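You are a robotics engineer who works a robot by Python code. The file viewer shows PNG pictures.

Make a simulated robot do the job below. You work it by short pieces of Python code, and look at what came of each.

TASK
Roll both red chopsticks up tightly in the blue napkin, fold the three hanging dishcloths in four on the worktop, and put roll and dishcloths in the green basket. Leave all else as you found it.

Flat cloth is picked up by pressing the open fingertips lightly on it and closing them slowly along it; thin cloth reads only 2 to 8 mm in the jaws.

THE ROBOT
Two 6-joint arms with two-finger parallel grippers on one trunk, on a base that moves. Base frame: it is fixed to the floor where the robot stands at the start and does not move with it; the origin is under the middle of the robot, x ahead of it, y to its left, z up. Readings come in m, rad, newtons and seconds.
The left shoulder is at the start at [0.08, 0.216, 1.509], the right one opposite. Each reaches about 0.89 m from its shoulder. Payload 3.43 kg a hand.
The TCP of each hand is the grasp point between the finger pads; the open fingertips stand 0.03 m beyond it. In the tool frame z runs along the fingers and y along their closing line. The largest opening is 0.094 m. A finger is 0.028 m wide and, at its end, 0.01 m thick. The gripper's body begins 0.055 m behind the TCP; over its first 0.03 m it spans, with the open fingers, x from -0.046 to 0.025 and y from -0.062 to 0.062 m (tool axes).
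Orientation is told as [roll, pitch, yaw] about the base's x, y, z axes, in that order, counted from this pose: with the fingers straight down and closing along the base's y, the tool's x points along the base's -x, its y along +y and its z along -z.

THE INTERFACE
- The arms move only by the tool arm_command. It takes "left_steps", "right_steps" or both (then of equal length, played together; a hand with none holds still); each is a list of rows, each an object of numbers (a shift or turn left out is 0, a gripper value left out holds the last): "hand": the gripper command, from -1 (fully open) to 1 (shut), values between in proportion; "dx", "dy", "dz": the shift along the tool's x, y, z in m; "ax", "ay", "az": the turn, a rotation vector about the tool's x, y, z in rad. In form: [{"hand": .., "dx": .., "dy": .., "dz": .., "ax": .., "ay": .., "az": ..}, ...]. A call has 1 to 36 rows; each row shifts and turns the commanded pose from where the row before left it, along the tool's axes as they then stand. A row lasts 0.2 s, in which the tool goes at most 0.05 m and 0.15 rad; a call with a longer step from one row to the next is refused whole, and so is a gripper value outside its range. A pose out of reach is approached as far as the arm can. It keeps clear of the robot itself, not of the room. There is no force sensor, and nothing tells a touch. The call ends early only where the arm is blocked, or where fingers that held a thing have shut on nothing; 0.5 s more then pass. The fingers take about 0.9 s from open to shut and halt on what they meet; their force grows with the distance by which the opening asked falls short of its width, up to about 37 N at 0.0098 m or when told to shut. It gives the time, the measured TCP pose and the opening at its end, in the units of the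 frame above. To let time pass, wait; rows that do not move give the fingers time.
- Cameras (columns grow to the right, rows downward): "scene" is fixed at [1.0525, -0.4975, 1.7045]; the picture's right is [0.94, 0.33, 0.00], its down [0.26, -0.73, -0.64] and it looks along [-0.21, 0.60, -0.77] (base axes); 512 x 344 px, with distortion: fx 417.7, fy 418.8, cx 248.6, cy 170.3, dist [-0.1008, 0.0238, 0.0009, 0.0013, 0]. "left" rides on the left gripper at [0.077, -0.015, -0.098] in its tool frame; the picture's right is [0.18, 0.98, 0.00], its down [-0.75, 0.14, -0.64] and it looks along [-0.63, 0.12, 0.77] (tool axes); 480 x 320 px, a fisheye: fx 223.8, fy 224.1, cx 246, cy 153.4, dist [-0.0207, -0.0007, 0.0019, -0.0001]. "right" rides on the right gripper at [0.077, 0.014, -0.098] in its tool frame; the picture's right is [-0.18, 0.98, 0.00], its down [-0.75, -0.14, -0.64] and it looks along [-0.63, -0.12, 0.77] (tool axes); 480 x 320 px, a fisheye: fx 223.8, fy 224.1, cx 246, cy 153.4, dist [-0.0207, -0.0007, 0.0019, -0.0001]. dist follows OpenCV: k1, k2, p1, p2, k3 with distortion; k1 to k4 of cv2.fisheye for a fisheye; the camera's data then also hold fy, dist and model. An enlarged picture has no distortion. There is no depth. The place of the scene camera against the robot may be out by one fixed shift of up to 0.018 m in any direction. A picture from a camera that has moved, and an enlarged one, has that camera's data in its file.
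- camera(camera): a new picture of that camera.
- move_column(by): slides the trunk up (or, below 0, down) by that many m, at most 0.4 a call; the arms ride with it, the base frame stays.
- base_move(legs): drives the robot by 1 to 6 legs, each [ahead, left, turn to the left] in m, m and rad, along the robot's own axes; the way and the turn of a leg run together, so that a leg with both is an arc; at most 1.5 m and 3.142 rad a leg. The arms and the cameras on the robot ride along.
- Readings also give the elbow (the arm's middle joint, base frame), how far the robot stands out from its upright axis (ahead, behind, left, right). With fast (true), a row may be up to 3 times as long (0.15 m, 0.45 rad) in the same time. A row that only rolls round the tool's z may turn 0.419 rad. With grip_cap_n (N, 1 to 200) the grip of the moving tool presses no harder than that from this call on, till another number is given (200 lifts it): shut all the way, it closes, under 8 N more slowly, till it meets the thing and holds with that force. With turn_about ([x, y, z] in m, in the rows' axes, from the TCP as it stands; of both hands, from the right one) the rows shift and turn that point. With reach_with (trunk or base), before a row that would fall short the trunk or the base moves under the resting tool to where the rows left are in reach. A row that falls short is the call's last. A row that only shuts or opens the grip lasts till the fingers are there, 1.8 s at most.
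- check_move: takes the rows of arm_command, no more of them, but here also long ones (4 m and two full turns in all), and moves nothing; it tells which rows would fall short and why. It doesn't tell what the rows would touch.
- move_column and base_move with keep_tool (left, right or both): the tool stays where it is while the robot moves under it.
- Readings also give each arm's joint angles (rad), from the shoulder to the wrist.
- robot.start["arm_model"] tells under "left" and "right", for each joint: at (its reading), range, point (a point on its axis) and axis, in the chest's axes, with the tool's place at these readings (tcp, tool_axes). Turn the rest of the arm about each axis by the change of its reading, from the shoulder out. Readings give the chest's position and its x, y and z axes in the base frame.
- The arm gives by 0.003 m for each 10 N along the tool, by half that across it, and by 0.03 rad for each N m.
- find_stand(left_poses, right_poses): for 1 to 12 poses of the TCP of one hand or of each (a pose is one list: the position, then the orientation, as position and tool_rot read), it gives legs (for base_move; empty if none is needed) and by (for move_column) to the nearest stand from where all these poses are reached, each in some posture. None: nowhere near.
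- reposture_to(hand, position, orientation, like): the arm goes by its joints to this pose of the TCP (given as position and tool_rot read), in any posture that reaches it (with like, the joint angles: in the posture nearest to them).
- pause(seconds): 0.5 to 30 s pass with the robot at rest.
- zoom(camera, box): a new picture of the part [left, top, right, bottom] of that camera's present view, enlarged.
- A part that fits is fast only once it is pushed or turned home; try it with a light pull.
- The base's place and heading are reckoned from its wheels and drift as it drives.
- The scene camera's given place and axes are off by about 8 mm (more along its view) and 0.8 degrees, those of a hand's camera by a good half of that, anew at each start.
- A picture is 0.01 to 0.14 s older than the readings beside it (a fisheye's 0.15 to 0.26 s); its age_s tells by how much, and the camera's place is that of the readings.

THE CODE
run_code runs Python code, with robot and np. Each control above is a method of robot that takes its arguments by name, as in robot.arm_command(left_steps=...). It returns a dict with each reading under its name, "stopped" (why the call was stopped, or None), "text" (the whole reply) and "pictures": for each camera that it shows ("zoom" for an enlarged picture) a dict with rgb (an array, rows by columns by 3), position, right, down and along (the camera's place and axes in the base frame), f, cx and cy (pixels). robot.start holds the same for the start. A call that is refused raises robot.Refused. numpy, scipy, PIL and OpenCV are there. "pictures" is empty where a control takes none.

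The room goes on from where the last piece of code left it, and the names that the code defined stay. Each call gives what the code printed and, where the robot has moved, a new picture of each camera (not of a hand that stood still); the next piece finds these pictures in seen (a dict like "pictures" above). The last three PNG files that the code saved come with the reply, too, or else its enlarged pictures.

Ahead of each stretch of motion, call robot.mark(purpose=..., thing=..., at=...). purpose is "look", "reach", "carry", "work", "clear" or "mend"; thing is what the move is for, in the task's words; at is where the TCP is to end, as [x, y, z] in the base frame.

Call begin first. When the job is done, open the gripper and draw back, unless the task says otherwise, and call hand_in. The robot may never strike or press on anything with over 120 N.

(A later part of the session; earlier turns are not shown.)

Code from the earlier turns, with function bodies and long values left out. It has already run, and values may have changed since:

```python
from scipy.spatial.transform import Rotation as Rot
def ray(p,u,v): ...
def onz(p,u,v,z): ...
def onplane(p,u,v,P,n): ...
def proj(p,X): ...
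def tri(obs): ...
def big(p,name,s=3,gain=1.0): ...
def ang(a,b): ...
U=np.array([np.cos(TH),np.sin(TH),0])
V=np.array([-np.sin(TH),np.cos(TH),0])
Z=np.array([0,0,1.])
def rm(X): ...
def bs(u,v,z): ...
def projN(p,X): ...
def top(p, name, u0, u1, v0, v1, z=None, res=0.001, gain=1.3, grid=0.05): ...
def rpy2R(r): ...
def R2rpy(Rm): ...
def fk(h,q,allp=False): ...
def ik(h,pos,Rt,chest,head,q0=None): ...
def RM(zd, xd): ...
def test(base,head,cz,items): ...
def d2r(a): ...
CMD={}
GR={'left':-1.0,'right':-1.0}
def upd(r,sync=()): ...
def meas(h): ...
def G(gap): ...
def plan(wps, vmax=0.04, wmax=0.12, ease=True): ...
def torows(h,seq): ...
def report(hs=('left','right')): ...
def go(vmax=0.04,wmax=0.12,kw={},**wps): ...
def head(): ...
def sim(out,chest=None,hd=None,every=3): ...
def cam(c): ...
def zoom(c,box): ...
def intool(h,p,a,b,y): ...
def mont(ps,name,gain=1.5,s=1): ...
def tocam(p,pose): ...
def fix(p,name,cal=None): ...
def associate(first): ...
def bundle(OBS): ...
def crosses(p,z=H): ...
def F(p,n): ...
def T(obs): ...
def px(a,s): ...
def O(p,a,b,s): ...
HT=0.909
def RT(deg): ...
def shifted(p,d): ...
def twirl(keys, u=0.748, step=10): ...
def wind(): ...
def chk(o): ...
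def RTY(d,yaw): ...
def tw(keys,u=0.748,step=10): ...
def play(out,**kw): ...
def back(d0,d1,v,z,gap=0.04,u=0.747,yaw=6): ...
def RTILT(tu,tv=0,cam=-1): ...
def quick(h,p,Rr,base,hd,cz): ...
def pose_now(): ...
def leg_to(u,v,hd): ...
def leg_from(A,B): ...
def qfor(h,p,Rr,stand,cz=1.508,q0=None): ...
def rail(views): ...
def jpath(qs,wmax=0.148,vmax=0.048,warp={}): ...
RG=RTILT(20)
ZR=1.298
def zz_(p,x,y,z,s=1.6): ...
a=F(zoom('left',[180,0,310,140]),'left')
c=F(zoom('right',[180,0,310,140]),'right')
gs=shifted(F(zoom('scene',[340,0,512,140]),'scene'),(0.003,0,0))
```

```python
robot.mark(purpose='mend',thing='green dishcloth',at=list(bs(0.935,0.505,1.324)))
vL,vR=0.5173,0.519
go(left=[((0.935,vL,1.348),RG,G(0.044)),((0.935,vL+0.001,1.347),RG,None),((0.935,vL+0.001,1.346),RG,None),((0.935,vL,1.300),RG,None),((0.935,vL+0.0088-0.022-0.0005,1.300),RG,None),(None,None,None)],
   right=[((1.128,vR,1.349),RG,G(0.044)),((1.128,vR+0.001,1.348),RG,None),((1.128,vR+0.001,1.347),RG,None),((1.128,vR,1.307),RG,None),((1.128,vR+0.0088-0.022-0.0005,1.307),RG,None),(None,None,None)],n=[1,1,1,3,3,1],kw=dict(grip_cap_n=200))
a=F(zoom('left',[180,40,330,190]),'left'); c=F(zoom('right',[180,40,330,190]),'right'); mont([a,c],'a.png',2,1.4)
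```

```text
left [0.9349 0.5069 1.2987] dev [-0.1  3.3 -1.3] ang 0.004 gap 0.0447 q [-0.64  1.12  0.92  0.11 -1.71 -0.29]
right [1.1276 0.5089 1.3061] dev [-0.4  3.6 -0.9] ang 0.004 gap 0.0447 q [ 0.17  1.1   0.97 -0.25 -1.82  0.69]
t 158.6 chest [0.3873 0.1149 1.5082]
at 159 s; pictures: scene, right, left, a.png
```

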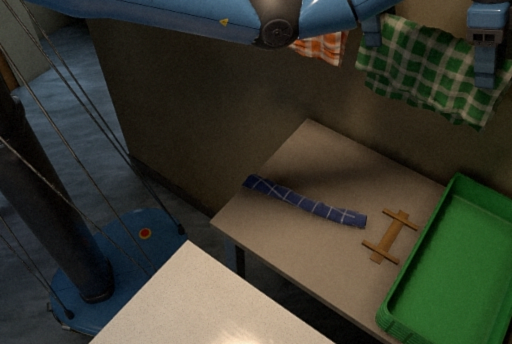

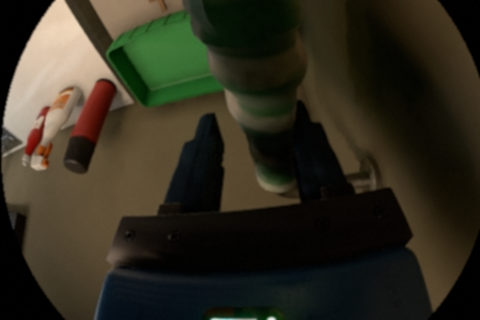

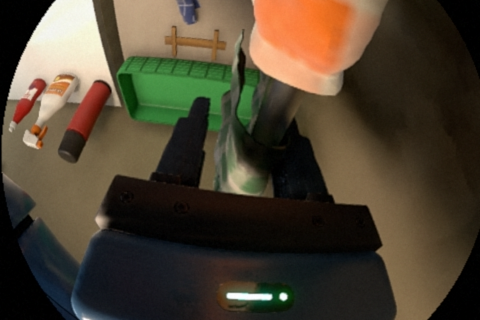

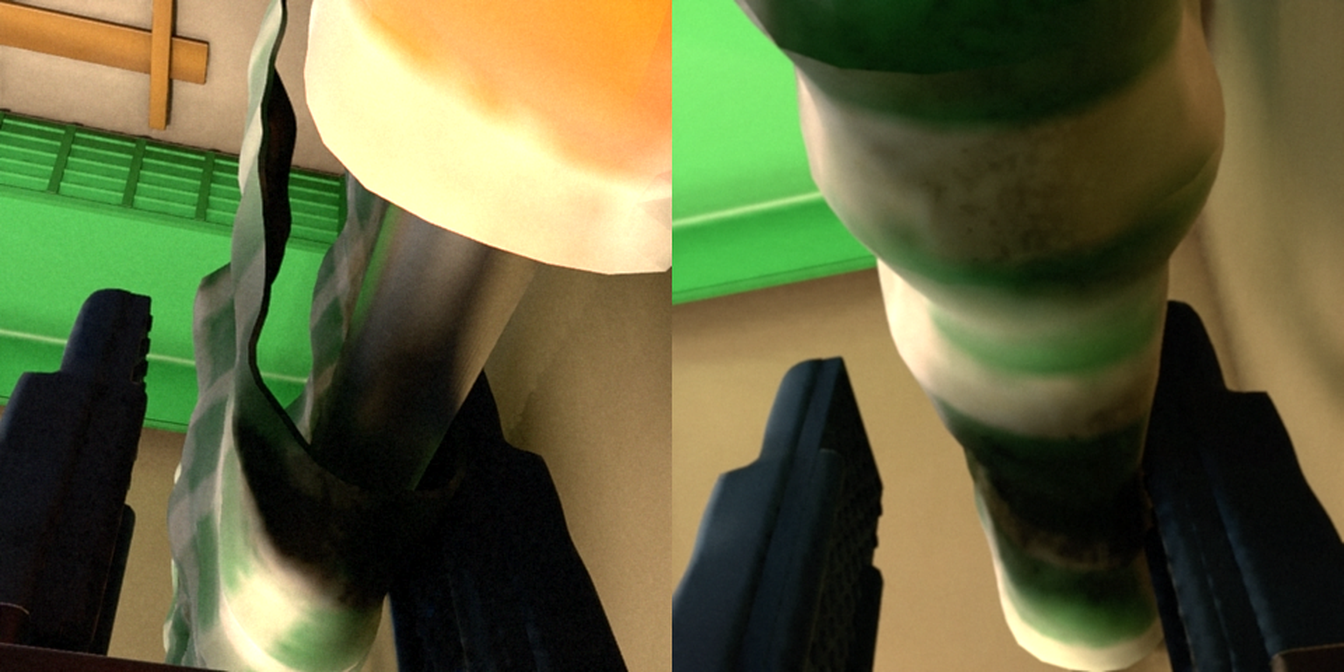

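```python
pl=rm(CMD['left'][0]); pr=rm(CMD['right'][0])
go(left=[((0.935,pl[1],1.324),RG,None),((0.935,0.5185,1.324),RG,None),(None,None,None)],right=[((1.128,pr[1],1.324),RG,None),((1.128,0.520,1.324),RG,None),(None,None,None)],n=[6,3,1])
a=F(zoom('left',[180,0,310,140]),'left'); c=F(zoom('right',[180,0,310,140]),'right'); mont([a,c],'a.png',2,1.4)
gs=shifted(F(zoom('scene',[340,0,512,140]),'scene'),(0.003,0,0)); big(gs,'b.png',2,1.6)
```

```text
left [0.936  0.5177 1.3243] dev [ 1.  -0.8  0.3] ang 0.004 gap 0.0443 q [-0.62  1.18  0.87  0.12 -1.72 -0.3 ]
right [1.1283 0.5188 1.3244] dev [ 0.3 -1.2  0.4] ang 0.006 gap 0.0443 q [ 0.16  1.17  0.88 -0.25 -1.8   0.71]
t 161.7 chest [0.3873 0.1114 1.5082]
at 162 s; pictures: scene, right, left, a.png, b.png
```

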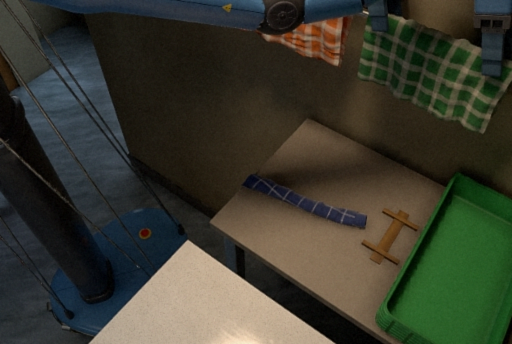

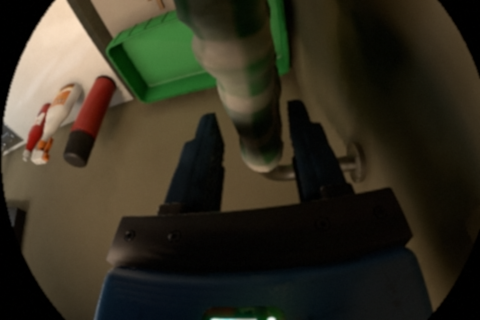

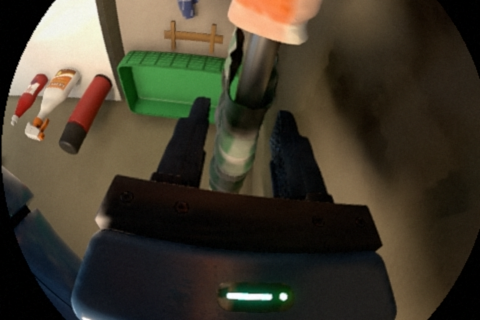

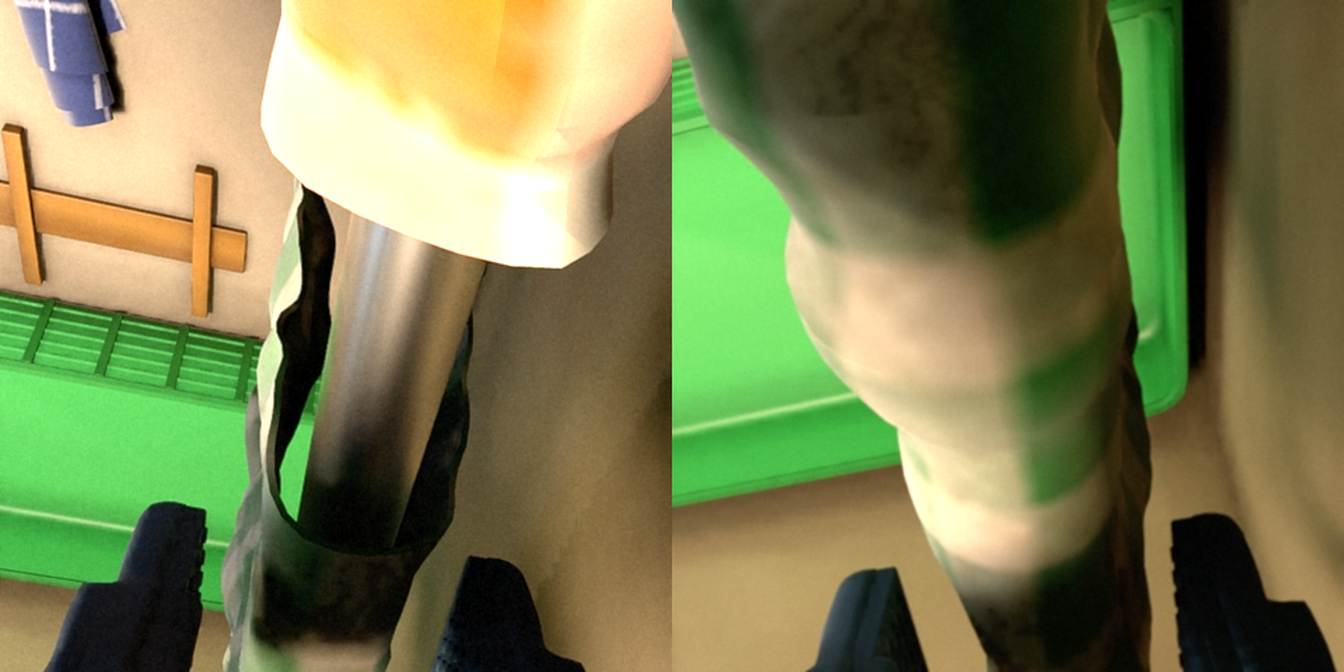

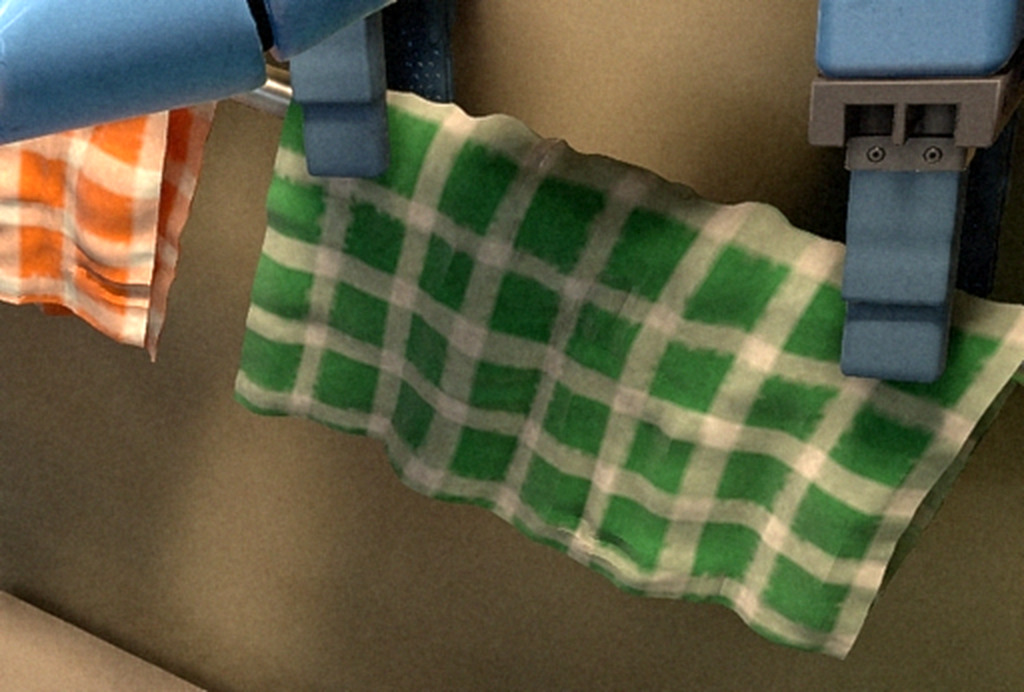

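```python
robot.mark(purpose='work',thing='green dishcloth',at=list(bs(0.935,0.52,1.35)))
vL,vR=0.5192,0.5213
go(left=[((0.935,vL,1.308),RG,G(0.034))],right=[((1.128,vR,1.308),RG,G(0.034))],n=[3])
go(left=[(None,None,1.0)],right=[(None,None,1.0)],kw=dict(grip_cap_n=11))
try:
    go(left=[((0.935,vL,1.324),RG,None),((0.935,vL,1.343),RG,None),(None,None,None)],right=[((1.128,vR,1.324),RG,None),((1.128,vR,1.343),RG,None),(None,None,None)],n=[3,8,1])
except RuntimeError: pass
a=F(zoom('left',[180,0,310,140]),'left'); c=F(zoom('right',[180,0,310,140]),'right'); mont([a,c],'a.png',2,1.4)
gs=shifted(F(zoom('scene',[340,0,512,140]),'scene'),(0.003,0,0)); big(gs,'b.png',2,1.6)
```

```text
left [0.9352 0.5186 1.3084] dev [ 0.2 -0.6  0.4] ang 0.004 gap 0.034 q [-0.62  1.15  0.88  0.12 -1.7  -0.31]
right [1.1283 0.5208 1.3081] dev [ 0.3 -0.5  0.1] ang 0.006 gap 0.0342 q [ 0.16  1.15  0.87 -0.25 -1.78  0.72]
t 162.9 chest [0.3872 0.1117 1.5082]
left [0.9358 0.5176 1.3095] dev [ 0.8 -1.6  1.5] ang 0.004 gap 0.0214 q [-0.62  1.15  0.88  0.12 -1.7  -0.31]
right [1.1285 0.5198 1.3085] dev [ 0.5 -1.5  0.5] ang 0.005 gap 0.0216 q [ 0.16  1.15  0.88 -0.25 -1.78  0.72]
t 164.5 chest [0.3872 0.1108 1.5082]
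left [0.9351 0.5192 1.3432] dev [ 0.1 -0.   0.2] ang 0.005 gap 0.0099 q [-0.62  1.2   0.88  0.12 -1.75 -0.3 ]
right [1.128  0.5212 1.3436] dev [-0.  -0.1  0.6] ang 0.004 gap 0.0063 q [ 0.16  1.21  0.87 -0.26 -1.82  0.71]
t 167.3 chest [0.3871 0.1118 1.5082]
at 168 s; pictures: scene, right, left, a.png, b.png
```

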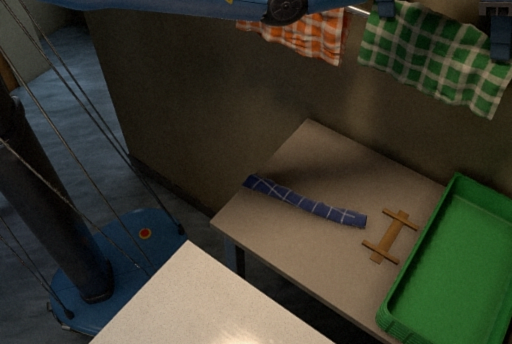

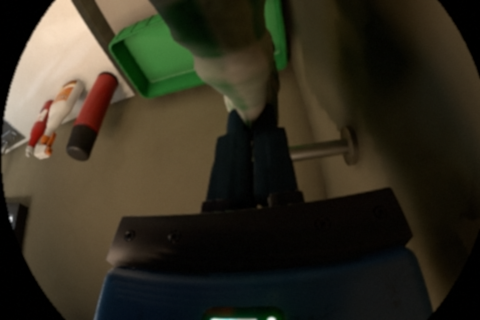

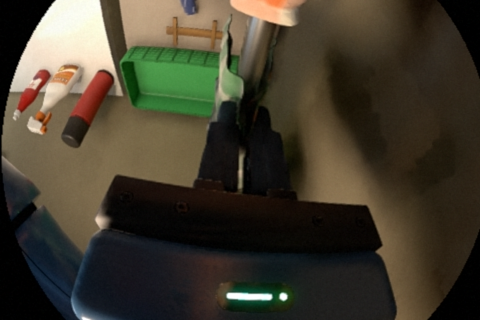

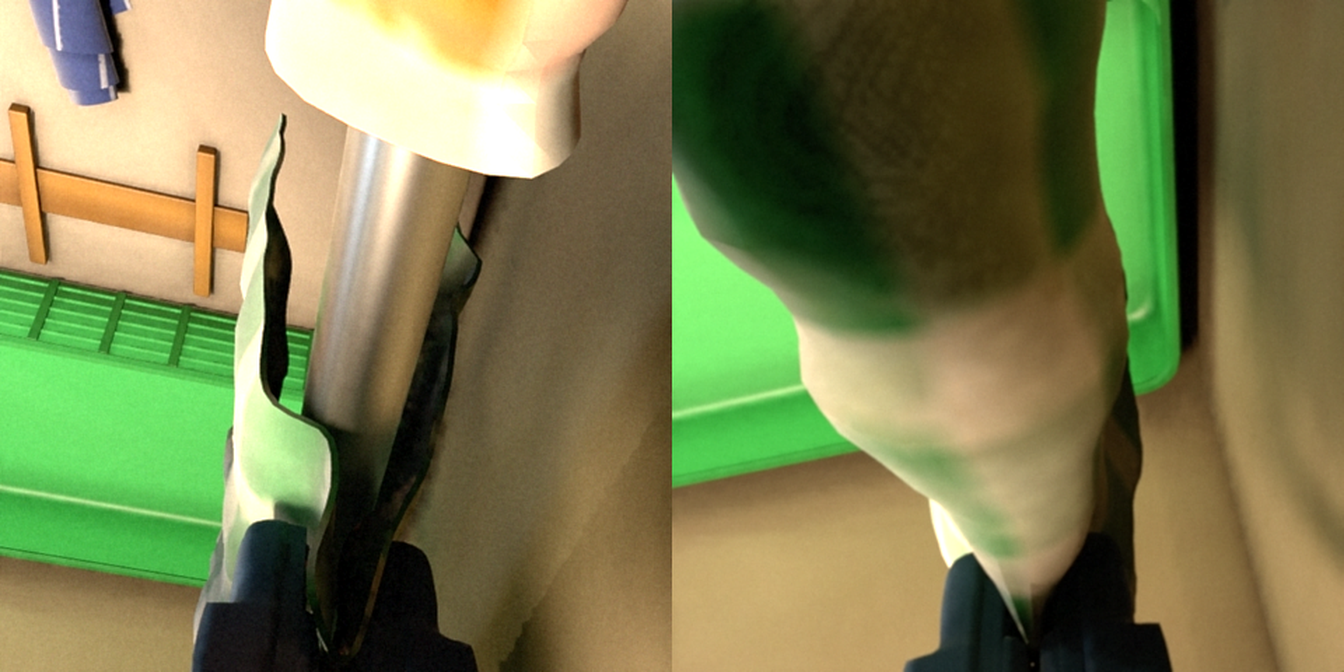

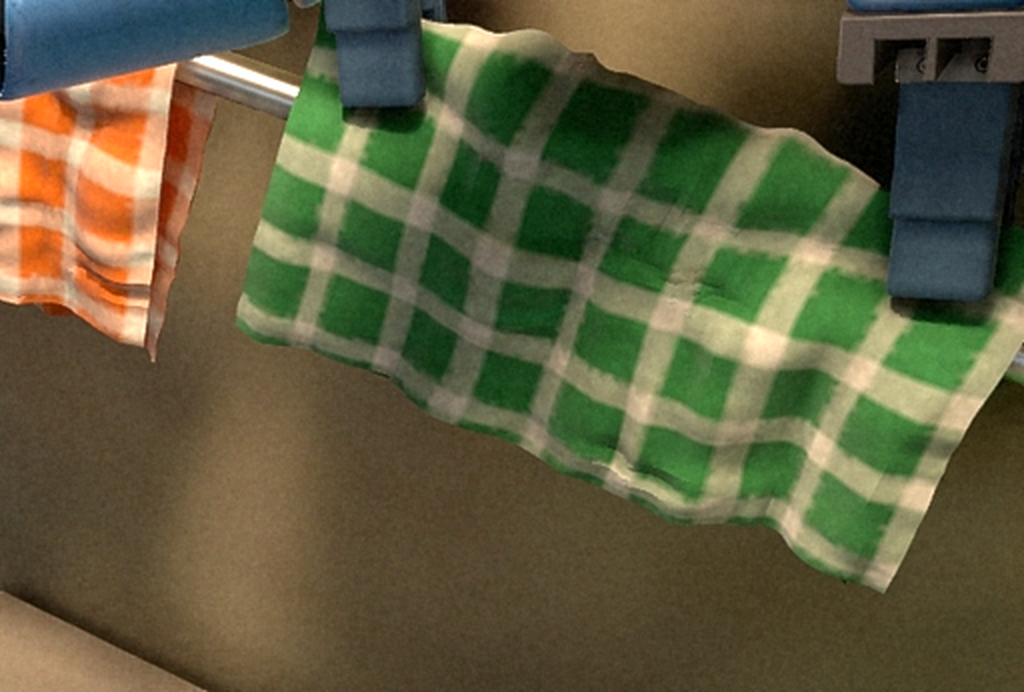

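```python
robot.mark(purpose='carry',thing='green dishcloth',at=list(bs(0.768,0.12,1.07)))
go(left=[((0.935,vL-0.01,1.39),RG,None)],right=[((1.128,vR-0.01,1.39),RG,None)],n=[4],kw=dict(grip_cap_n=25))
def rotu(deg): return Rot.from_rotvec(U*np.radians(deg)).as_matrix()
def rotv(deg): return Rot.from_rotvec(V*np.radians(deg)).as_matrix()
def rotz(deg): return Rot.from_rotvec(Z*np.radians(deg)).as_matrix()
def tip2tcp(p,Rr): return tuple(np.array(p)-0.03*rm(Rr[:,2]))
def laypath(un,vf,sep=0.193,L=0.117):
    # vf: where the fingertips end
    pts=[(vf+L+0.025,HT+L+0.02,10),(vf+L+0.003,HT+L-0.010,14),(vf+0.55*L,HT+0.48*L,24),(vf+0.015,HT+0.022,33),(vf,HT+0.013,35)]
    return {h:[(tip2tcp((u,v,z),rotu(ro)@RG),rotu(ro)@RG,None) for v,z,ro in pts] for h,u in (('left',un),('right',un+sep))}
def RF(pitch,side=1): # flip hand: pitch below horizontal; camera on +v (side=1) or -v
    a=np.radians(pitch); return RM((np.cos(a),0,-np.sin(a)),(0,side,0))
lp=laypath(0.778,-0.025); print(rm(lp['left'][-1][1][:,2]))
SC=(0.43,-0.17,15)
items=[(h,'lay',p,Rr) for h in lp for p,Rr,g in lp[h][::2]]+[('left','flip',tip2tcp(p,RF(a_)),RF(a_)) for p,a_ in (((0.74,0.02,0.91),20),((0.772,0.02,0.912),20),((0.80,0.02,0.98),45),((0.88,0.02,1.01),70),((0.97,0.02,0.92),95))]
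test(SC[:2],SC[2],1.508,items)
```

```text
left [0.9357 0.5088 1.39  ] dev [ 0.7 -0.4  0. ] ang 0.004 gap 0.0082 q [-0.63  1.28  0.87  0.12 -1.82 -0.28]
right [1.1289 0.5108 1.3899] dev [ 0.9 -0.5 -0.1] ang 0.004 gap 0.0063 q [ 0.17  1.27  0.9  -0.26 -1.91  0.68]
t 169.7 chest [0.3874 0.112  1.5082]
[ 0.342   0.539  -0.7698]
left lay err 0.000 [-0.18 -0.24  2.3  -0.14 -1.69 -0.15] elbow [0.4  0.05 1.15] wrist [0.7  0.08 1.26]
left lay err 0.000 [-0.68 -0.24  1.99 -0.51 -1.57  0.3 ] elbow [0.41 0.08 1.15] wrist [ 0.7  -0.05  1.17]
left lay err 0.000 [-0.97 -0.08  1.64 -0.69 -1.65  0.57] elbow [0.46 0.05 1.14] wrist [ 0.7  -0.15  1.1 ]
right lay err 0.000 [-0.66  0.58  1.23 -0.18 -1.46  0.95] elbow [ 0.7  -0.18  1.22] wrist [0.89 0.08 1.26]
right lay err 0.000 [-0.49  0.26  1.42  0.05 -1.15  0.82] elbow [ 0.66 -0.27  1.17] wrist [ 0.89 -0.05  1.17]
right lay err 0.000 [-0.3   0.09  1.44  0.35 -0.92  0.55] elbow [ 0.62 -0.32  1.15] wrist [ 0.89 -0.15  1.1 ]
left flip err 0.000 [-0.78 -0.6   1.62 -1.85 -0.51  0.51] elbow [0.3  0.15 1.19] wrist [0.52 0.02 0.99]
left flip err 0.000 [-0.63 -0.54  1.6  -1.91 -0.37  0.5 ] elbow [0.31 0.11 1.18] wrist [0.55 0.02 0.99]
left flip err 0.000 [-0.47 -0.47  2.09 -0.2  -0.85 -1.29] elbow [0.32 0.09 1.17] wrist [0.63 0.02 1.15]
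left flip err 0.000 [-0.37  0.01  1.94 -0.04 -1.61 -1.47] elbow [0.49 0.05 1.15] wrist [0.8  0.02 1.23]
left flip err 0.000 [-0.33  0.58  0.89  0.01 -1.55 -1.5 ] elbow [0.68 0.04 1.22] wrist [0.99 0.02 1.15]
at 170 s; pictures: scene, right, left
```

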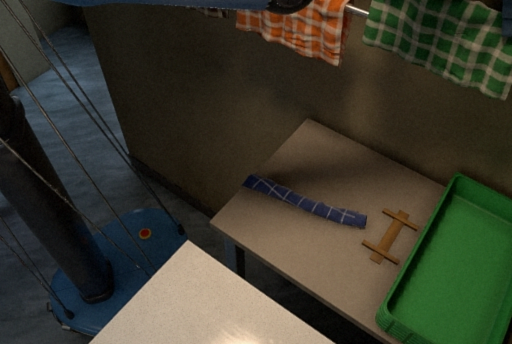

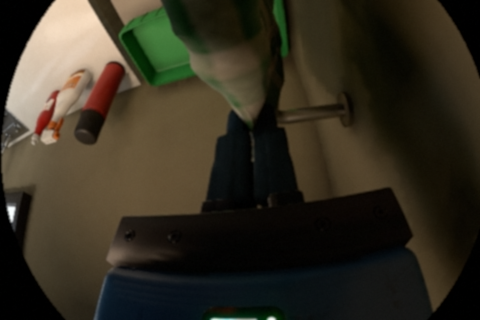

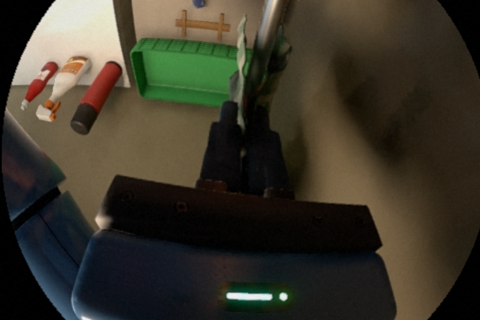

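```python
SC=(0.40,-0.17,15); A=pose_now(); B=(A[0],A[1]-0.14,A[2]-3)
r=upd(robot.base_move(legs=[leg_from(A,B),leg_from(B,SC)]),('left','right')); print(r['stopped'],pose_now()); report()
a=F(zoom('left',[150,0,340,190]),'left'); c=F(zoom('right',[150,0,340,190]),'right'); mont([a,c],'a.png',1.4,1.4)
```

```text
None (np.float64(0.4031215649926898), np.float64(-0.16889488991039522), np.float64(14.734140567754308))
left [ 1.0783 -0.2181  1.3897] dev [0. 0. 0.] ang 0.000 gap 0.0071 q [-0.63  1.28  0.87  0.11 -1.82 -0.28]
right [ 1.2267 -0.3409  1.3898] dev [0. 0. 0.] ang 0.000 gap 0.0063 q [ 0.17  1.27  0.9  -0.26 -1.91  0.68]
t 174.7 chest [ 0.4031 -0.1676  1.5082]
at 175 s; pictures: scene, right, left, a.png
```

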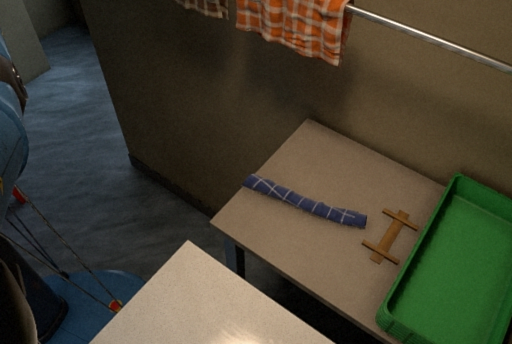

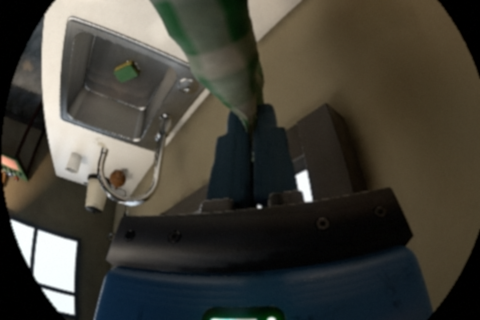

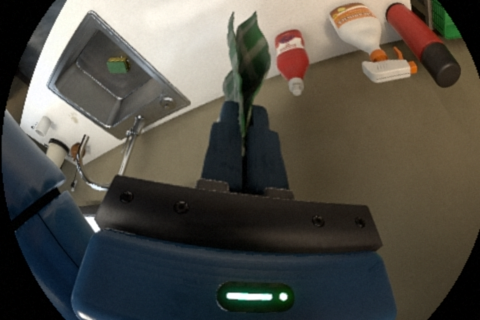

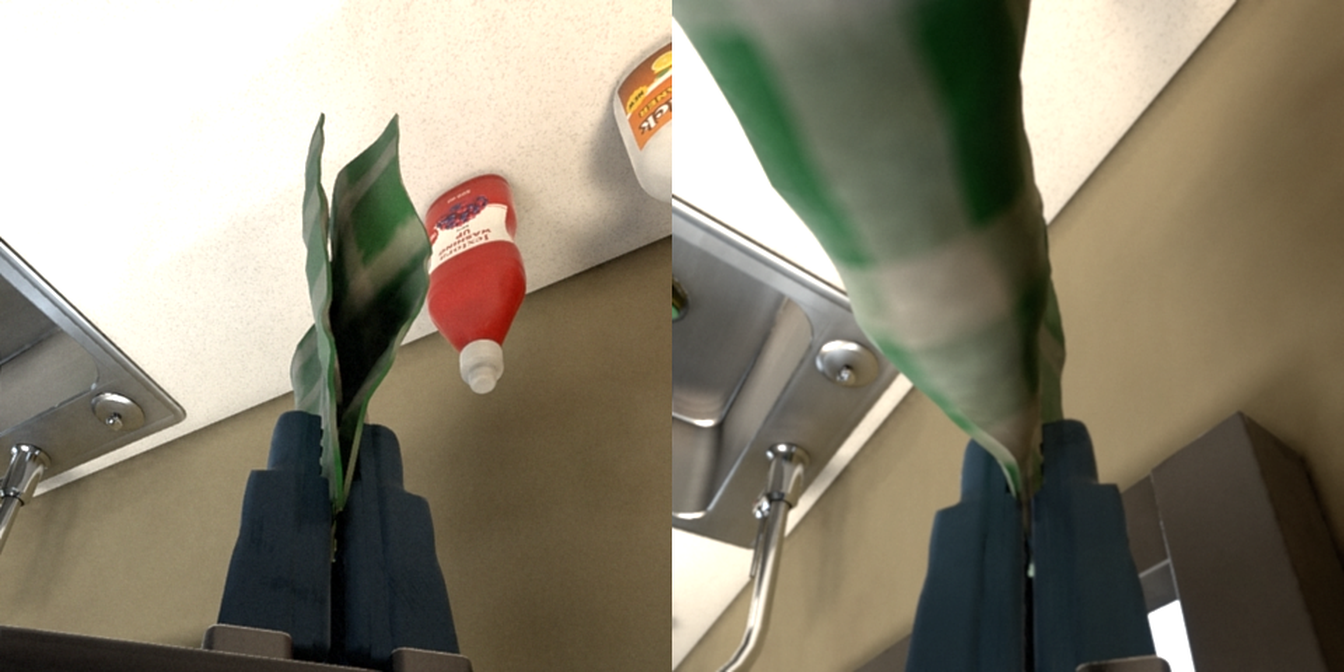

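```python
def pairplan(keys,vmax=0.04,wmax=0.10,ns=None):
    # keys: (left tip position (room), left R); the right hand keeps its pose relative to the left
    pl,Rl=CMD['left']; pr,Rr=CMD['right']; rel=Rl.T@(pr-pl); Rrel=Rl.T@Rr; out=dict(left=[],right=[])
    m=pl+Rl@rel/2; Rc=Rl
    for j,(tp,Rn) in enumerate(keys):
        m2=bs(*tip2tcp(tp,Rn))+Rn@rel/2; rv=Rot.from_matrix(Rc.T@Rn).as_rotvec(); an=np.linalg.norm(rv)
        n=max(1,int(np.ceil((np.linalg.norm(m2-m)+0.1*an)/vmax)),int(np.ceil(an/wmax)),ns[j] if ns else 0)
        for i in range(1,n+1):
            s=i/n; Ri=Rc@Rot.from_rotvec(s*rv).as_matrix(); mi=m+(m2-m)*s
            out['left'].append((mi-Ri@rel/2,Ri,GR['left'])); out['right'].append((mi+Ri@rel/2,Ri@Rrel,GR['right']))
        m,Rc=m2,Rn
    return out
o=pairplan([((0.90,-0.03,1.20),rotz(-15)@rotu(8)@RG),((0.79,0.10,1.09),rotu(10)@RG),((0.778,0.117,1.055),rotu(10)@RG)],ns=[0,0,3]); sim(o,every=4); t_=chk(o); print(t_)
```

```text
left 2 [ 1.02  -0.161  1.342] err 0.006 [-0.6   0.96  1.41  0.04 -2.01 -0.2 ] el [ 0.72 -0.05  1.33] wr [ 0.96 -0.13  1.53]
left 3 [ 1.001 -0.142  1.326] err 0.014 [-0.59  0.86  1.54  0.01 -2.01 -0.19] el [ 0.71 -0.04  1.3 ] wr [ 0.93 -0.12  1.51]
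left 4 [ 0.982 -0.124  1.31 ] err 0.020 [-0.58  0.76  1.67 -0.02 -2.01 -0.18] el [ 0.69 -0.03  1.27] wr [ 0.91 -0.1   1.49]
left 5 [ 0.963 -0.105  1.293] err 0.024 [-0.57  0.67  1.78 -0.05 -2.01 -0.17] el [ 0.67 -0.02  1.25] wr [ 0.89 -0.09  1.47]
left 6 [ 0.944 -0.086  1.277] err 0.025 [-0.56  0.58  1.88 -0.07 -2.01 -0.16] el [ 0.65 -0.01  1.23] wr [ 0.86 -0.08  1.45]
left 7 [ 0.926 -0.068  1.261] err 0.025 [-0.55  0.5   1.96 -0.1  -2.01 -0.15] el [0.62 0.   1.21] wr [ 0.84 -0.06  1.43]
left 8 [ 0.907 -0.05   1.244] err 0.023 [-0.53  0.42  2.03 -0.13 -2.01 -0.14] el [0.6  0.01 1.19] wr [ 0.82 -0.05  1.42]
left 9 [ 0.889 -0.031  1.228] err 0.020 [-0.51  0.35  2.1  -0.15 -2.01 -0.13] el [0.58 0.02 1.18] wr [ 0.8  -0.04  1.4 ]
left 10 [ 0.873 -0.013  1.212] err 0.017 [-0.49  0.29  2.15 -0.16 -2.01 -0.12] el [0.56 0.03 1.17] wr [ 0.79 -0.02  1.39]
left 11 [0.857 0.005 1.197] err 0.012 [-0.46  0.23  2.19 -0.17 -2.01 -0.12] el [0.54 0.04 1.16] wr [ 0.78 -0.01  1.38]
left 12 [0.841 0.023 1.181] err 0.007 [-0.42  0.17  2.22 -0.17 -2.01 -0.11] el [0.52 0.04 1.16] wr [0.76 0.   1.37]
left 15 [0.795 0.077 1.134] err 0.000 [-0.3  -0.01  2.29 -0.17 -1.92 -0.11] el [0.46 0.06 1.15] wr [0.72 0.05 1.32]
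left 19 [0.768 0.112 1.083] err 0.000 [-0.19 -0.16  2.26 -0.14 -1.73 -0.14] el [0.41 0.06 1.14] wr [0.7  0.08 1.27]
right 3 [ 1.168 -0.238  1.325] err 0.000 [ 0.01  0.98  1.3  -0.22 -1.99  0.67] el [ 0.85 -0.28  1.34] wr [ 1.1  -0.21  1.52]
right 7 [ 1.107 -0.133  1.26 ] err 0.000 [-0.17  0.78  1.49 -0.18 -1.94  0.71] el [ 0.79 -0.24  1.28] wr [ 1.03 -0.13  1.45]
right 11 [ 1.047 -0.03   1.197] err 0.000 [-0.36  0.66  1.49 -0.16 -1.8   0.78] el [ 0.74 -0.21  1.24] wr [ 0.97 -0.04  1.39]
right 15 [0.988 0.071 1.134] err 0.000 [-0.55  0.63  1.34 -0.15 -1.61  0.85] el [ 0.7  -0.18  1.24] wr [0.92 0.04 1.32]
right 19 [0.96  0.113 1.083] err 0.000 [-0.63  0.63  1.16 -0.17 -1.44  0.92] el [ 0.69 -0.17  1.24] wr [0.89 0.08 1.27]
left hand would fall short: row 3, 4, 5, 6, 7, 8, 9, 10, 11 (row 3: joint 5 at its end (1 is at the shoulder); short by 0.011 m and 0.017 rad; another posture of the arm reaches the last pose; with reach_with the robot looks for a place from which the rows are in reach)
right hand would fall short: row 4, 5, 6, 7, 8, 9, 10, 11 (row 4: the arm would meet the other arm; short by 0.017 m and 0.017 rad; another posture of the arm reaches the last pose; with reach_with the robot looks for a place from which the rows are in reach)
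at 175 s; pictures: scene
```

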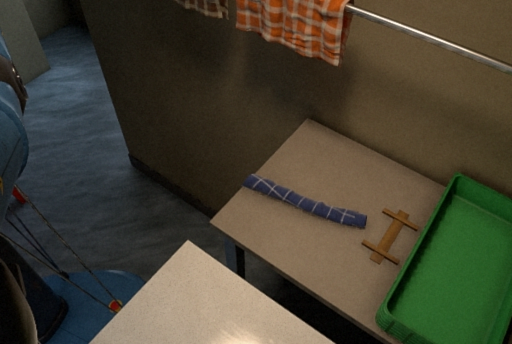

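```python
o=pairplan([((1.01,-0.15,1.19),rotz(-28)@rotu(6)@RG),((0.89,-0.01,1.085),rotz(-10)@rotu(10)@RG),((0.80,0.09,1.065),rotu(10)@RG),((0.778,0.117,1.055),rotu(10)@RG)],ns=[0,0,0,2]); t_=chk(o); print(t_)
if 'left hand would' not in t_:
    play(o)
    a=F(cam('left'),'left'); gs=shifted(F(zoom('scene',[60,130,380,344]),'scene'),(0.003,0,0)); mont([a,gs],'a.png',1.2,1.6)
else: sim(o)
```

```text
every row is in reach
left [0.7677 0.1111 1.0823] dev [ 0.  -1.  -0.5] ang 0.003 gap 0.0071 q [-0.2  -0.15  2.25 -0.14 -1.73 -0.14]
right [0.9599 0.1122 1.084 ] dev [-0.5 -0.8  0.6] ang 0.003 gap 0.0061 q [-0.63  0.63  1.17 -0.17 -1.45  0.92]
t 179.7 chest [ 0.4026 -0.169   1.5082]
at 180 s; pictures: scene, right, left, a.png
```

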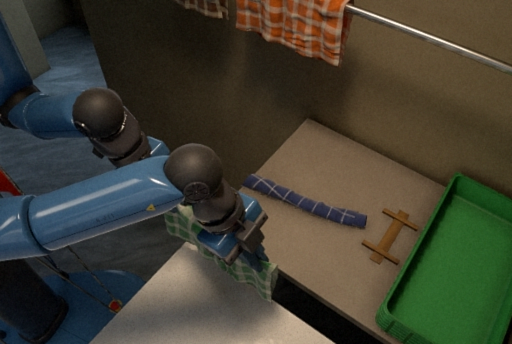

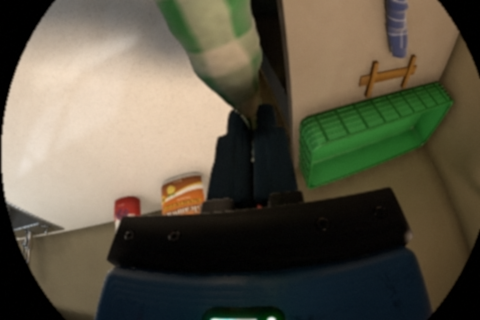

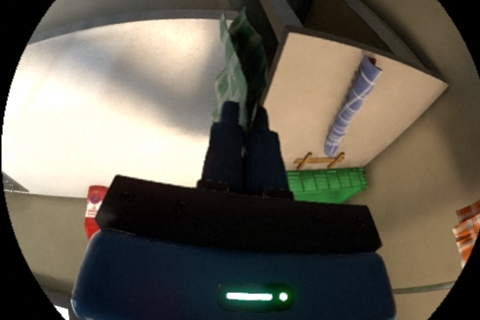

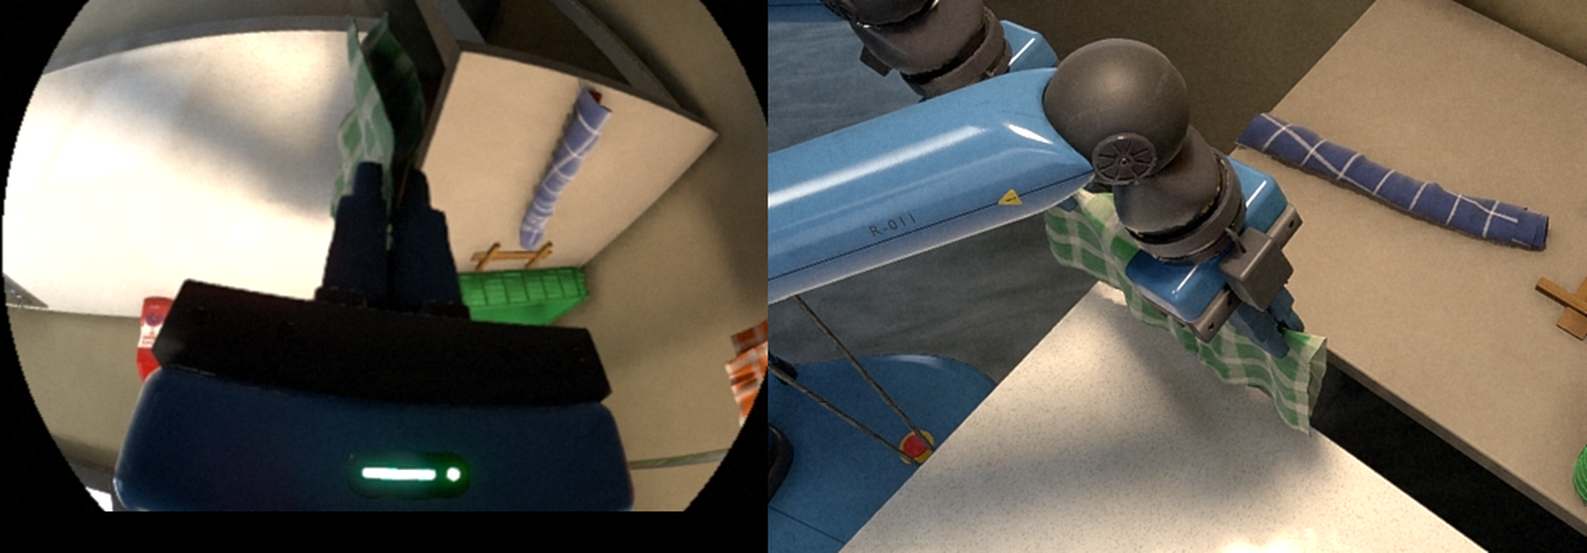

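```python
a=F(zoom('left',[180,0,320,100]),'left'); big(a,'a.png',2,1.0)
al=F(cam('left'),'left')
print('table corner',zz_(al,462,51,HT),'left',zz_(al,716,134,HT),'counter edge',zz_(al,330,31,HT),zz_(al,200,37,HT),zz_(al,60,70,HT))
print('corner front',T([O(al,352,17,1.6),O(gs,1053-768,258,1.6)]))
print('far corner',[rm(onplane(gs,px(1308-768,1.6),px(432,1.6),bs(0,v,0),V)) for v in (0.11,0.12,0.13)])
```

```text
table corner [0.7805 0.1896 0.909 ] left [0.7777 0.5897 0.909 ] counter edge [0.7752 0.0901 0.909 ] [ 0.7758 -0.0051  0.909 ] [ 0.7792 -0.1454  0.909 ]
corner front (array([0.7492, 0.1039, 0.9424]), [0.0023, 0.0023])
far corner [array([1.0069, 0.11  , 0.9623]), array([1.0009, 0.12  , 0.9327]), array([0.9949, 0.13  , 0.9032])]
at 181 s; pictures: a.png
```

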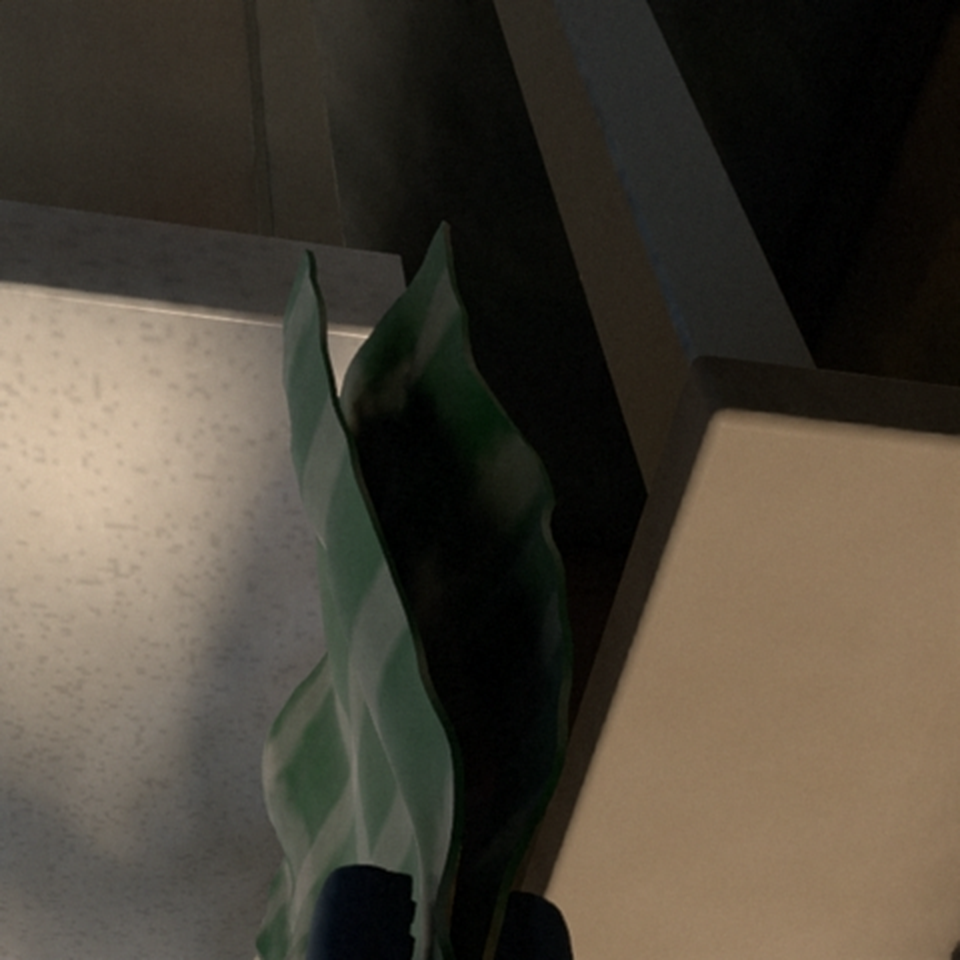

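```python
def laykeys(un,vf,L=0.113):
    return [((un,v,z),rotu(ro)@RG) for v,z,ro in [(vf+L+0.015,HT+L+0.008,12),(vf+L-0.003,HT+L-0.010,15),(vf+0.55*L,HT+0.48*L,24),(vf+0.018,HT+0.021,33),(vf,HT+0.013,35)]]
o=pairplan(laykeys(0.778,-0.028),ns=[2,2,4,4,2]); t_=chk(o); print(t_); assert 'every row' in t_
robot.mark(purpose='work',thing='green dishcloth',at=list(o['left'][-1][0]))
play(o)
a=F(cam('left'),'left'); c=F(cam('right'),'right'); gs=shifted(F(zoom('scene',[60,200,330,344]),'scene'),(0.003,0,0)); mont([a,c,gs],'a.png',1.0,1.1)
```

```text
every row is in reach
left [ 0.7673 -0.0451  0.9455] dev [-0.4 -0.9  0.4] ang 0.005 gap 0.0071 q [-0.93 -0.02  1.58 -0.68 -1.62  0.54]
right [ 0.9598 -0.0441  0.9474] dev [-0.6 -0.4  1.3] ang 0.004 gap 0.0061 q [-0.26  0.15  1.37  0.38 -0.93  0.5 ]
t 184.2 chest [ 0.4024 -0.1689  1.5082]
at 184 s; pictures: scene, right, left, a.png
```

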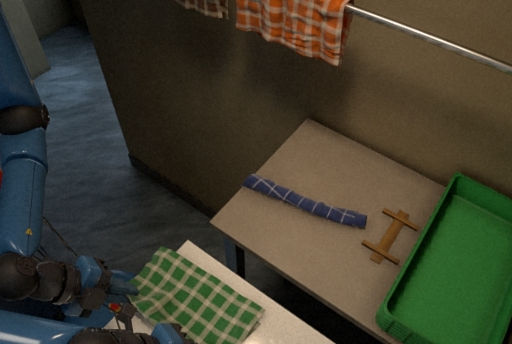

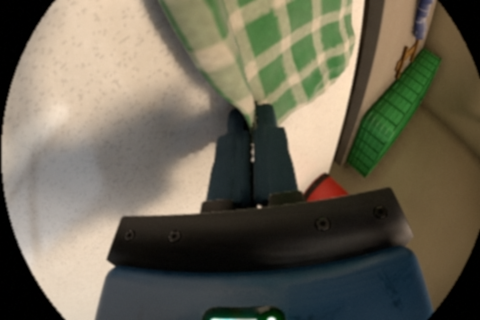

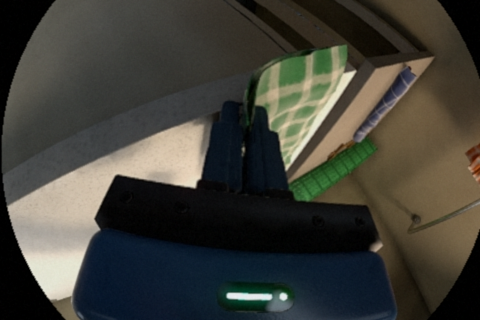

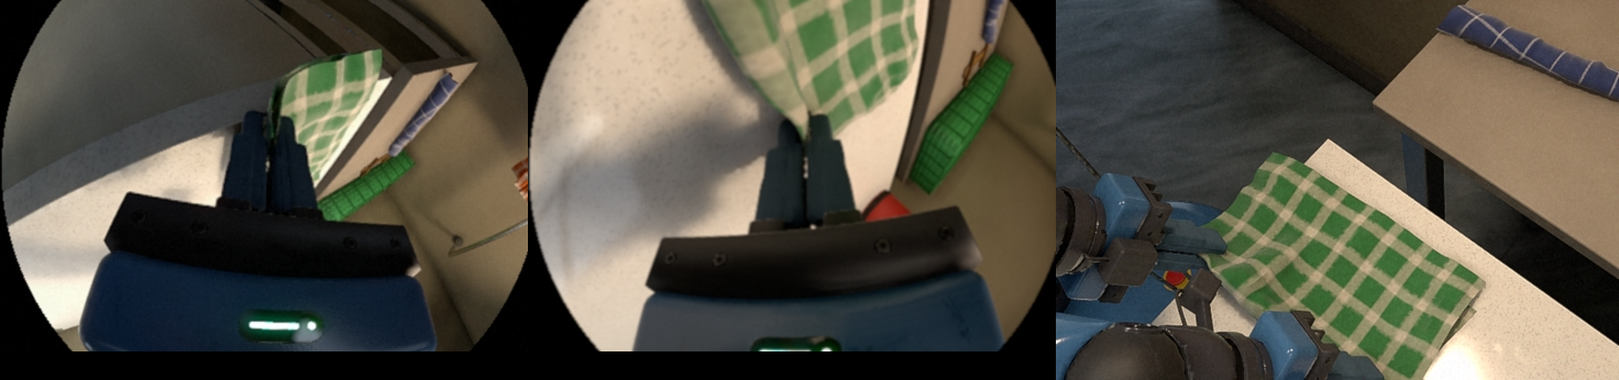

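```python
def release_lay(un,vf,sep=0.193):
    Rr=rotu(35)@RG
    K=[((0,-0.001,0.0165),G(0.02)),((0,-0.002,0.0175),G(0.022)),((0,-0.003,0.018),G(0.022)),((-0.003,-0.035,0.024),G(0.022)),((-0.008,-0.06,0.05),G(0.03))]
    go(**{h:[(tip2tcp((u+d[0],vf+d[1],HT+d[2]),Rr),Rr,g) for d,g in K] for h,u in (('left',un),('right',un+sep))},n=[1,1,1,3,2],kw=dict(grip_cap_n=200))
robot.mark(purpose='clear',thing='green dishcloth',at=list(bs(0.76,-0.10,0.985)))
release_lay(0.778,-0.028)
a=F(cam('left'),'left'); c=F(cam('right'),'right'); gs=shifted(F(zoom('scene',[100,225,290,344]),'scene'),(0.003,0,0)); mont([a,c,gs],'a.png',1.0,1.1)
mont([top(p,None,0.70,1.06,-0.12,0.16,z=0.914,res=0.0005,grid=0.02,gain=1) for p in (a,c,gs)],'b.png',1,1)
```

```text
STOP None time: 186.0
left_position: [0.705, -0.3073, 0.955]
left_tool_rot: [0.639, -0.288, -0.518]
left_finger_gap: 0.0221
left_joint angles: [-0.995, 0.026, 0.0, 1.553, -0.686, -1.682, 0.583]
left_elbow: [0.445, -0.114, 1.147]
left hand out of reach, approached as far as the arm can: row 6 (row 6: the arm would meet the robot's body; short by 0.005 m and 0.0 rad)
right_position: [0.8856, -0.3713, 0.9567]
right_tool_rot: [0.644, -0.283, -0.52]
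right_finger_gap: 0.0221
right_joint angles: [-0.182, 0.096, 0.0, 1.475, 0.422, -1.002, 0.426]
right_elbow: [0.469, -0.496, 1.151]
left joints allow a turn about
left [ 0.7655 -0.0744  0.955 ] dev [  5.7  29.8 -27.1] ang 0.005 gap 0.0221 q [-1.    0.03  1.55 -0.69 -1.68  0.58]
right [ 0.957  -0.0795  0.9567] dev [  4.3  24.7 -25.4] ang 0.004 gap 0.0221 q [-0.18  0.1   1.48  0.42 -1.    0.43]
t 186.0 chest [ 0.4025 -0.1688  1.5082]
Traceback (most recent call last):
  File "code79", line 5, in release_lay
    go(**{h:[(tip2tcp((u+d[0],vf+d[1],HT+d[2]),Rr),Rr,g) for d,g in K] for h,u in (('left',un),('right',un+sep))},n=[1,1,1,3,2],kw=dict(grip_cap_n=200))
    ~~^^^^^^^^^^^^^^^^^^^^^^^^^^^^^^^^^^^^^^^^^^^^^^^^^^^^^^^^^^^^^^^^^^^^^^^^^^^^^^^^^^^^^^^^^^^^^^^^^^^^^^^^^^^^^^^^^^^^^^^^^^^^^^^^^^^^^^^^^^^^^^^^^^
  File "code10", line 55, in go
    def go(vmax=0.04,wmax=0.12,kw={},**wps): return play(plan(wps,vmax,wmax),**kw)
                                                    ~~~~^^^^^^^^^^^^^^^^^^^^^^^^^^
  File "code47", line 8, in play
    r=_play(out,**kw)
  File "code10", line 53, in play
    raise RuntimeError('stopped')
RuntimeError: stopped
at 186 s; pictures: scene, right, left
```

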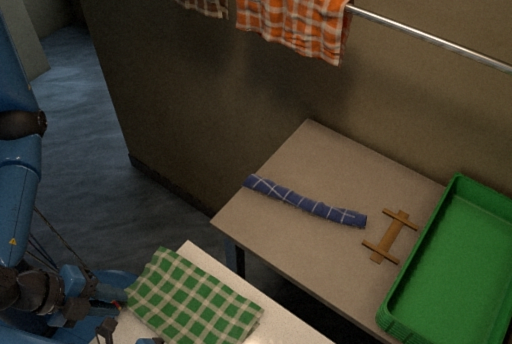

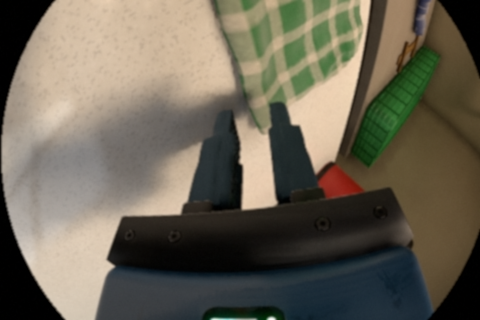

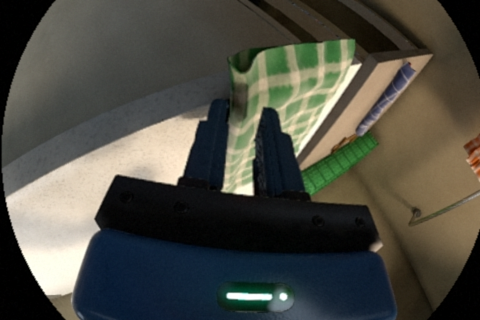

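```python
RO=rotz(25)@rotu(15)@RTILT(10)
o=plan(dict(left=[((0.762,-0.073,0.985),rotu(30)@RG,G(0.03)),((0.72,-0.02,0.99),RM((0.7,0.15,-0.7),(-0.5,0.75,-0.4)),G(0.045))],right=[((0.955,-0.085,0.99),rotu(30)@RG,None),((0.95,-0.13,1.06),rotz(60)@RTILT(5),None)],n=[2,0])); t_=chk(o); print(t_); assert 'every row' in t_
robot.mark(purpose='reach',thing='green dishcloth',at=list(bs(0.745,0.015,0.922)))
play(o)
a=F(cam('left'),'left'); c=F(cam('right'),'right'); gs=shifted(F(zoom('scene',[100,225,290,344]),'scene'),(0.003,0,0)); mont([a,c,gs],'a.png',1.0,1.1)
mont([top(p,None,0.70,1.06,-0.12,0.16,z=0.914,res=0.0005,grid=0.02,gain=1) for p in (a,c,gs)],'b.png',1,1)
```

```text
every row is in reach
left [ 0.72   -0.0198  0.9901] dev [-0.   0.2  0.1] ang 0.009 gap 0.0451 q [-0.88 -0.47  2.05 -0.64 -1.08 -0.03]
right [ 0.9504 -0.1295  1.0598] dev [ 0.4  0.5 -0.2] ang 0.005 gap 0.03 q [-0.22  0.32  1.64  0.05 -1.89 -0.55]
t 189.1 chest [ 0.4025 -0.1689  1.5082]
at 189 s; pictures: scene, right, left, a.png, b.png
```

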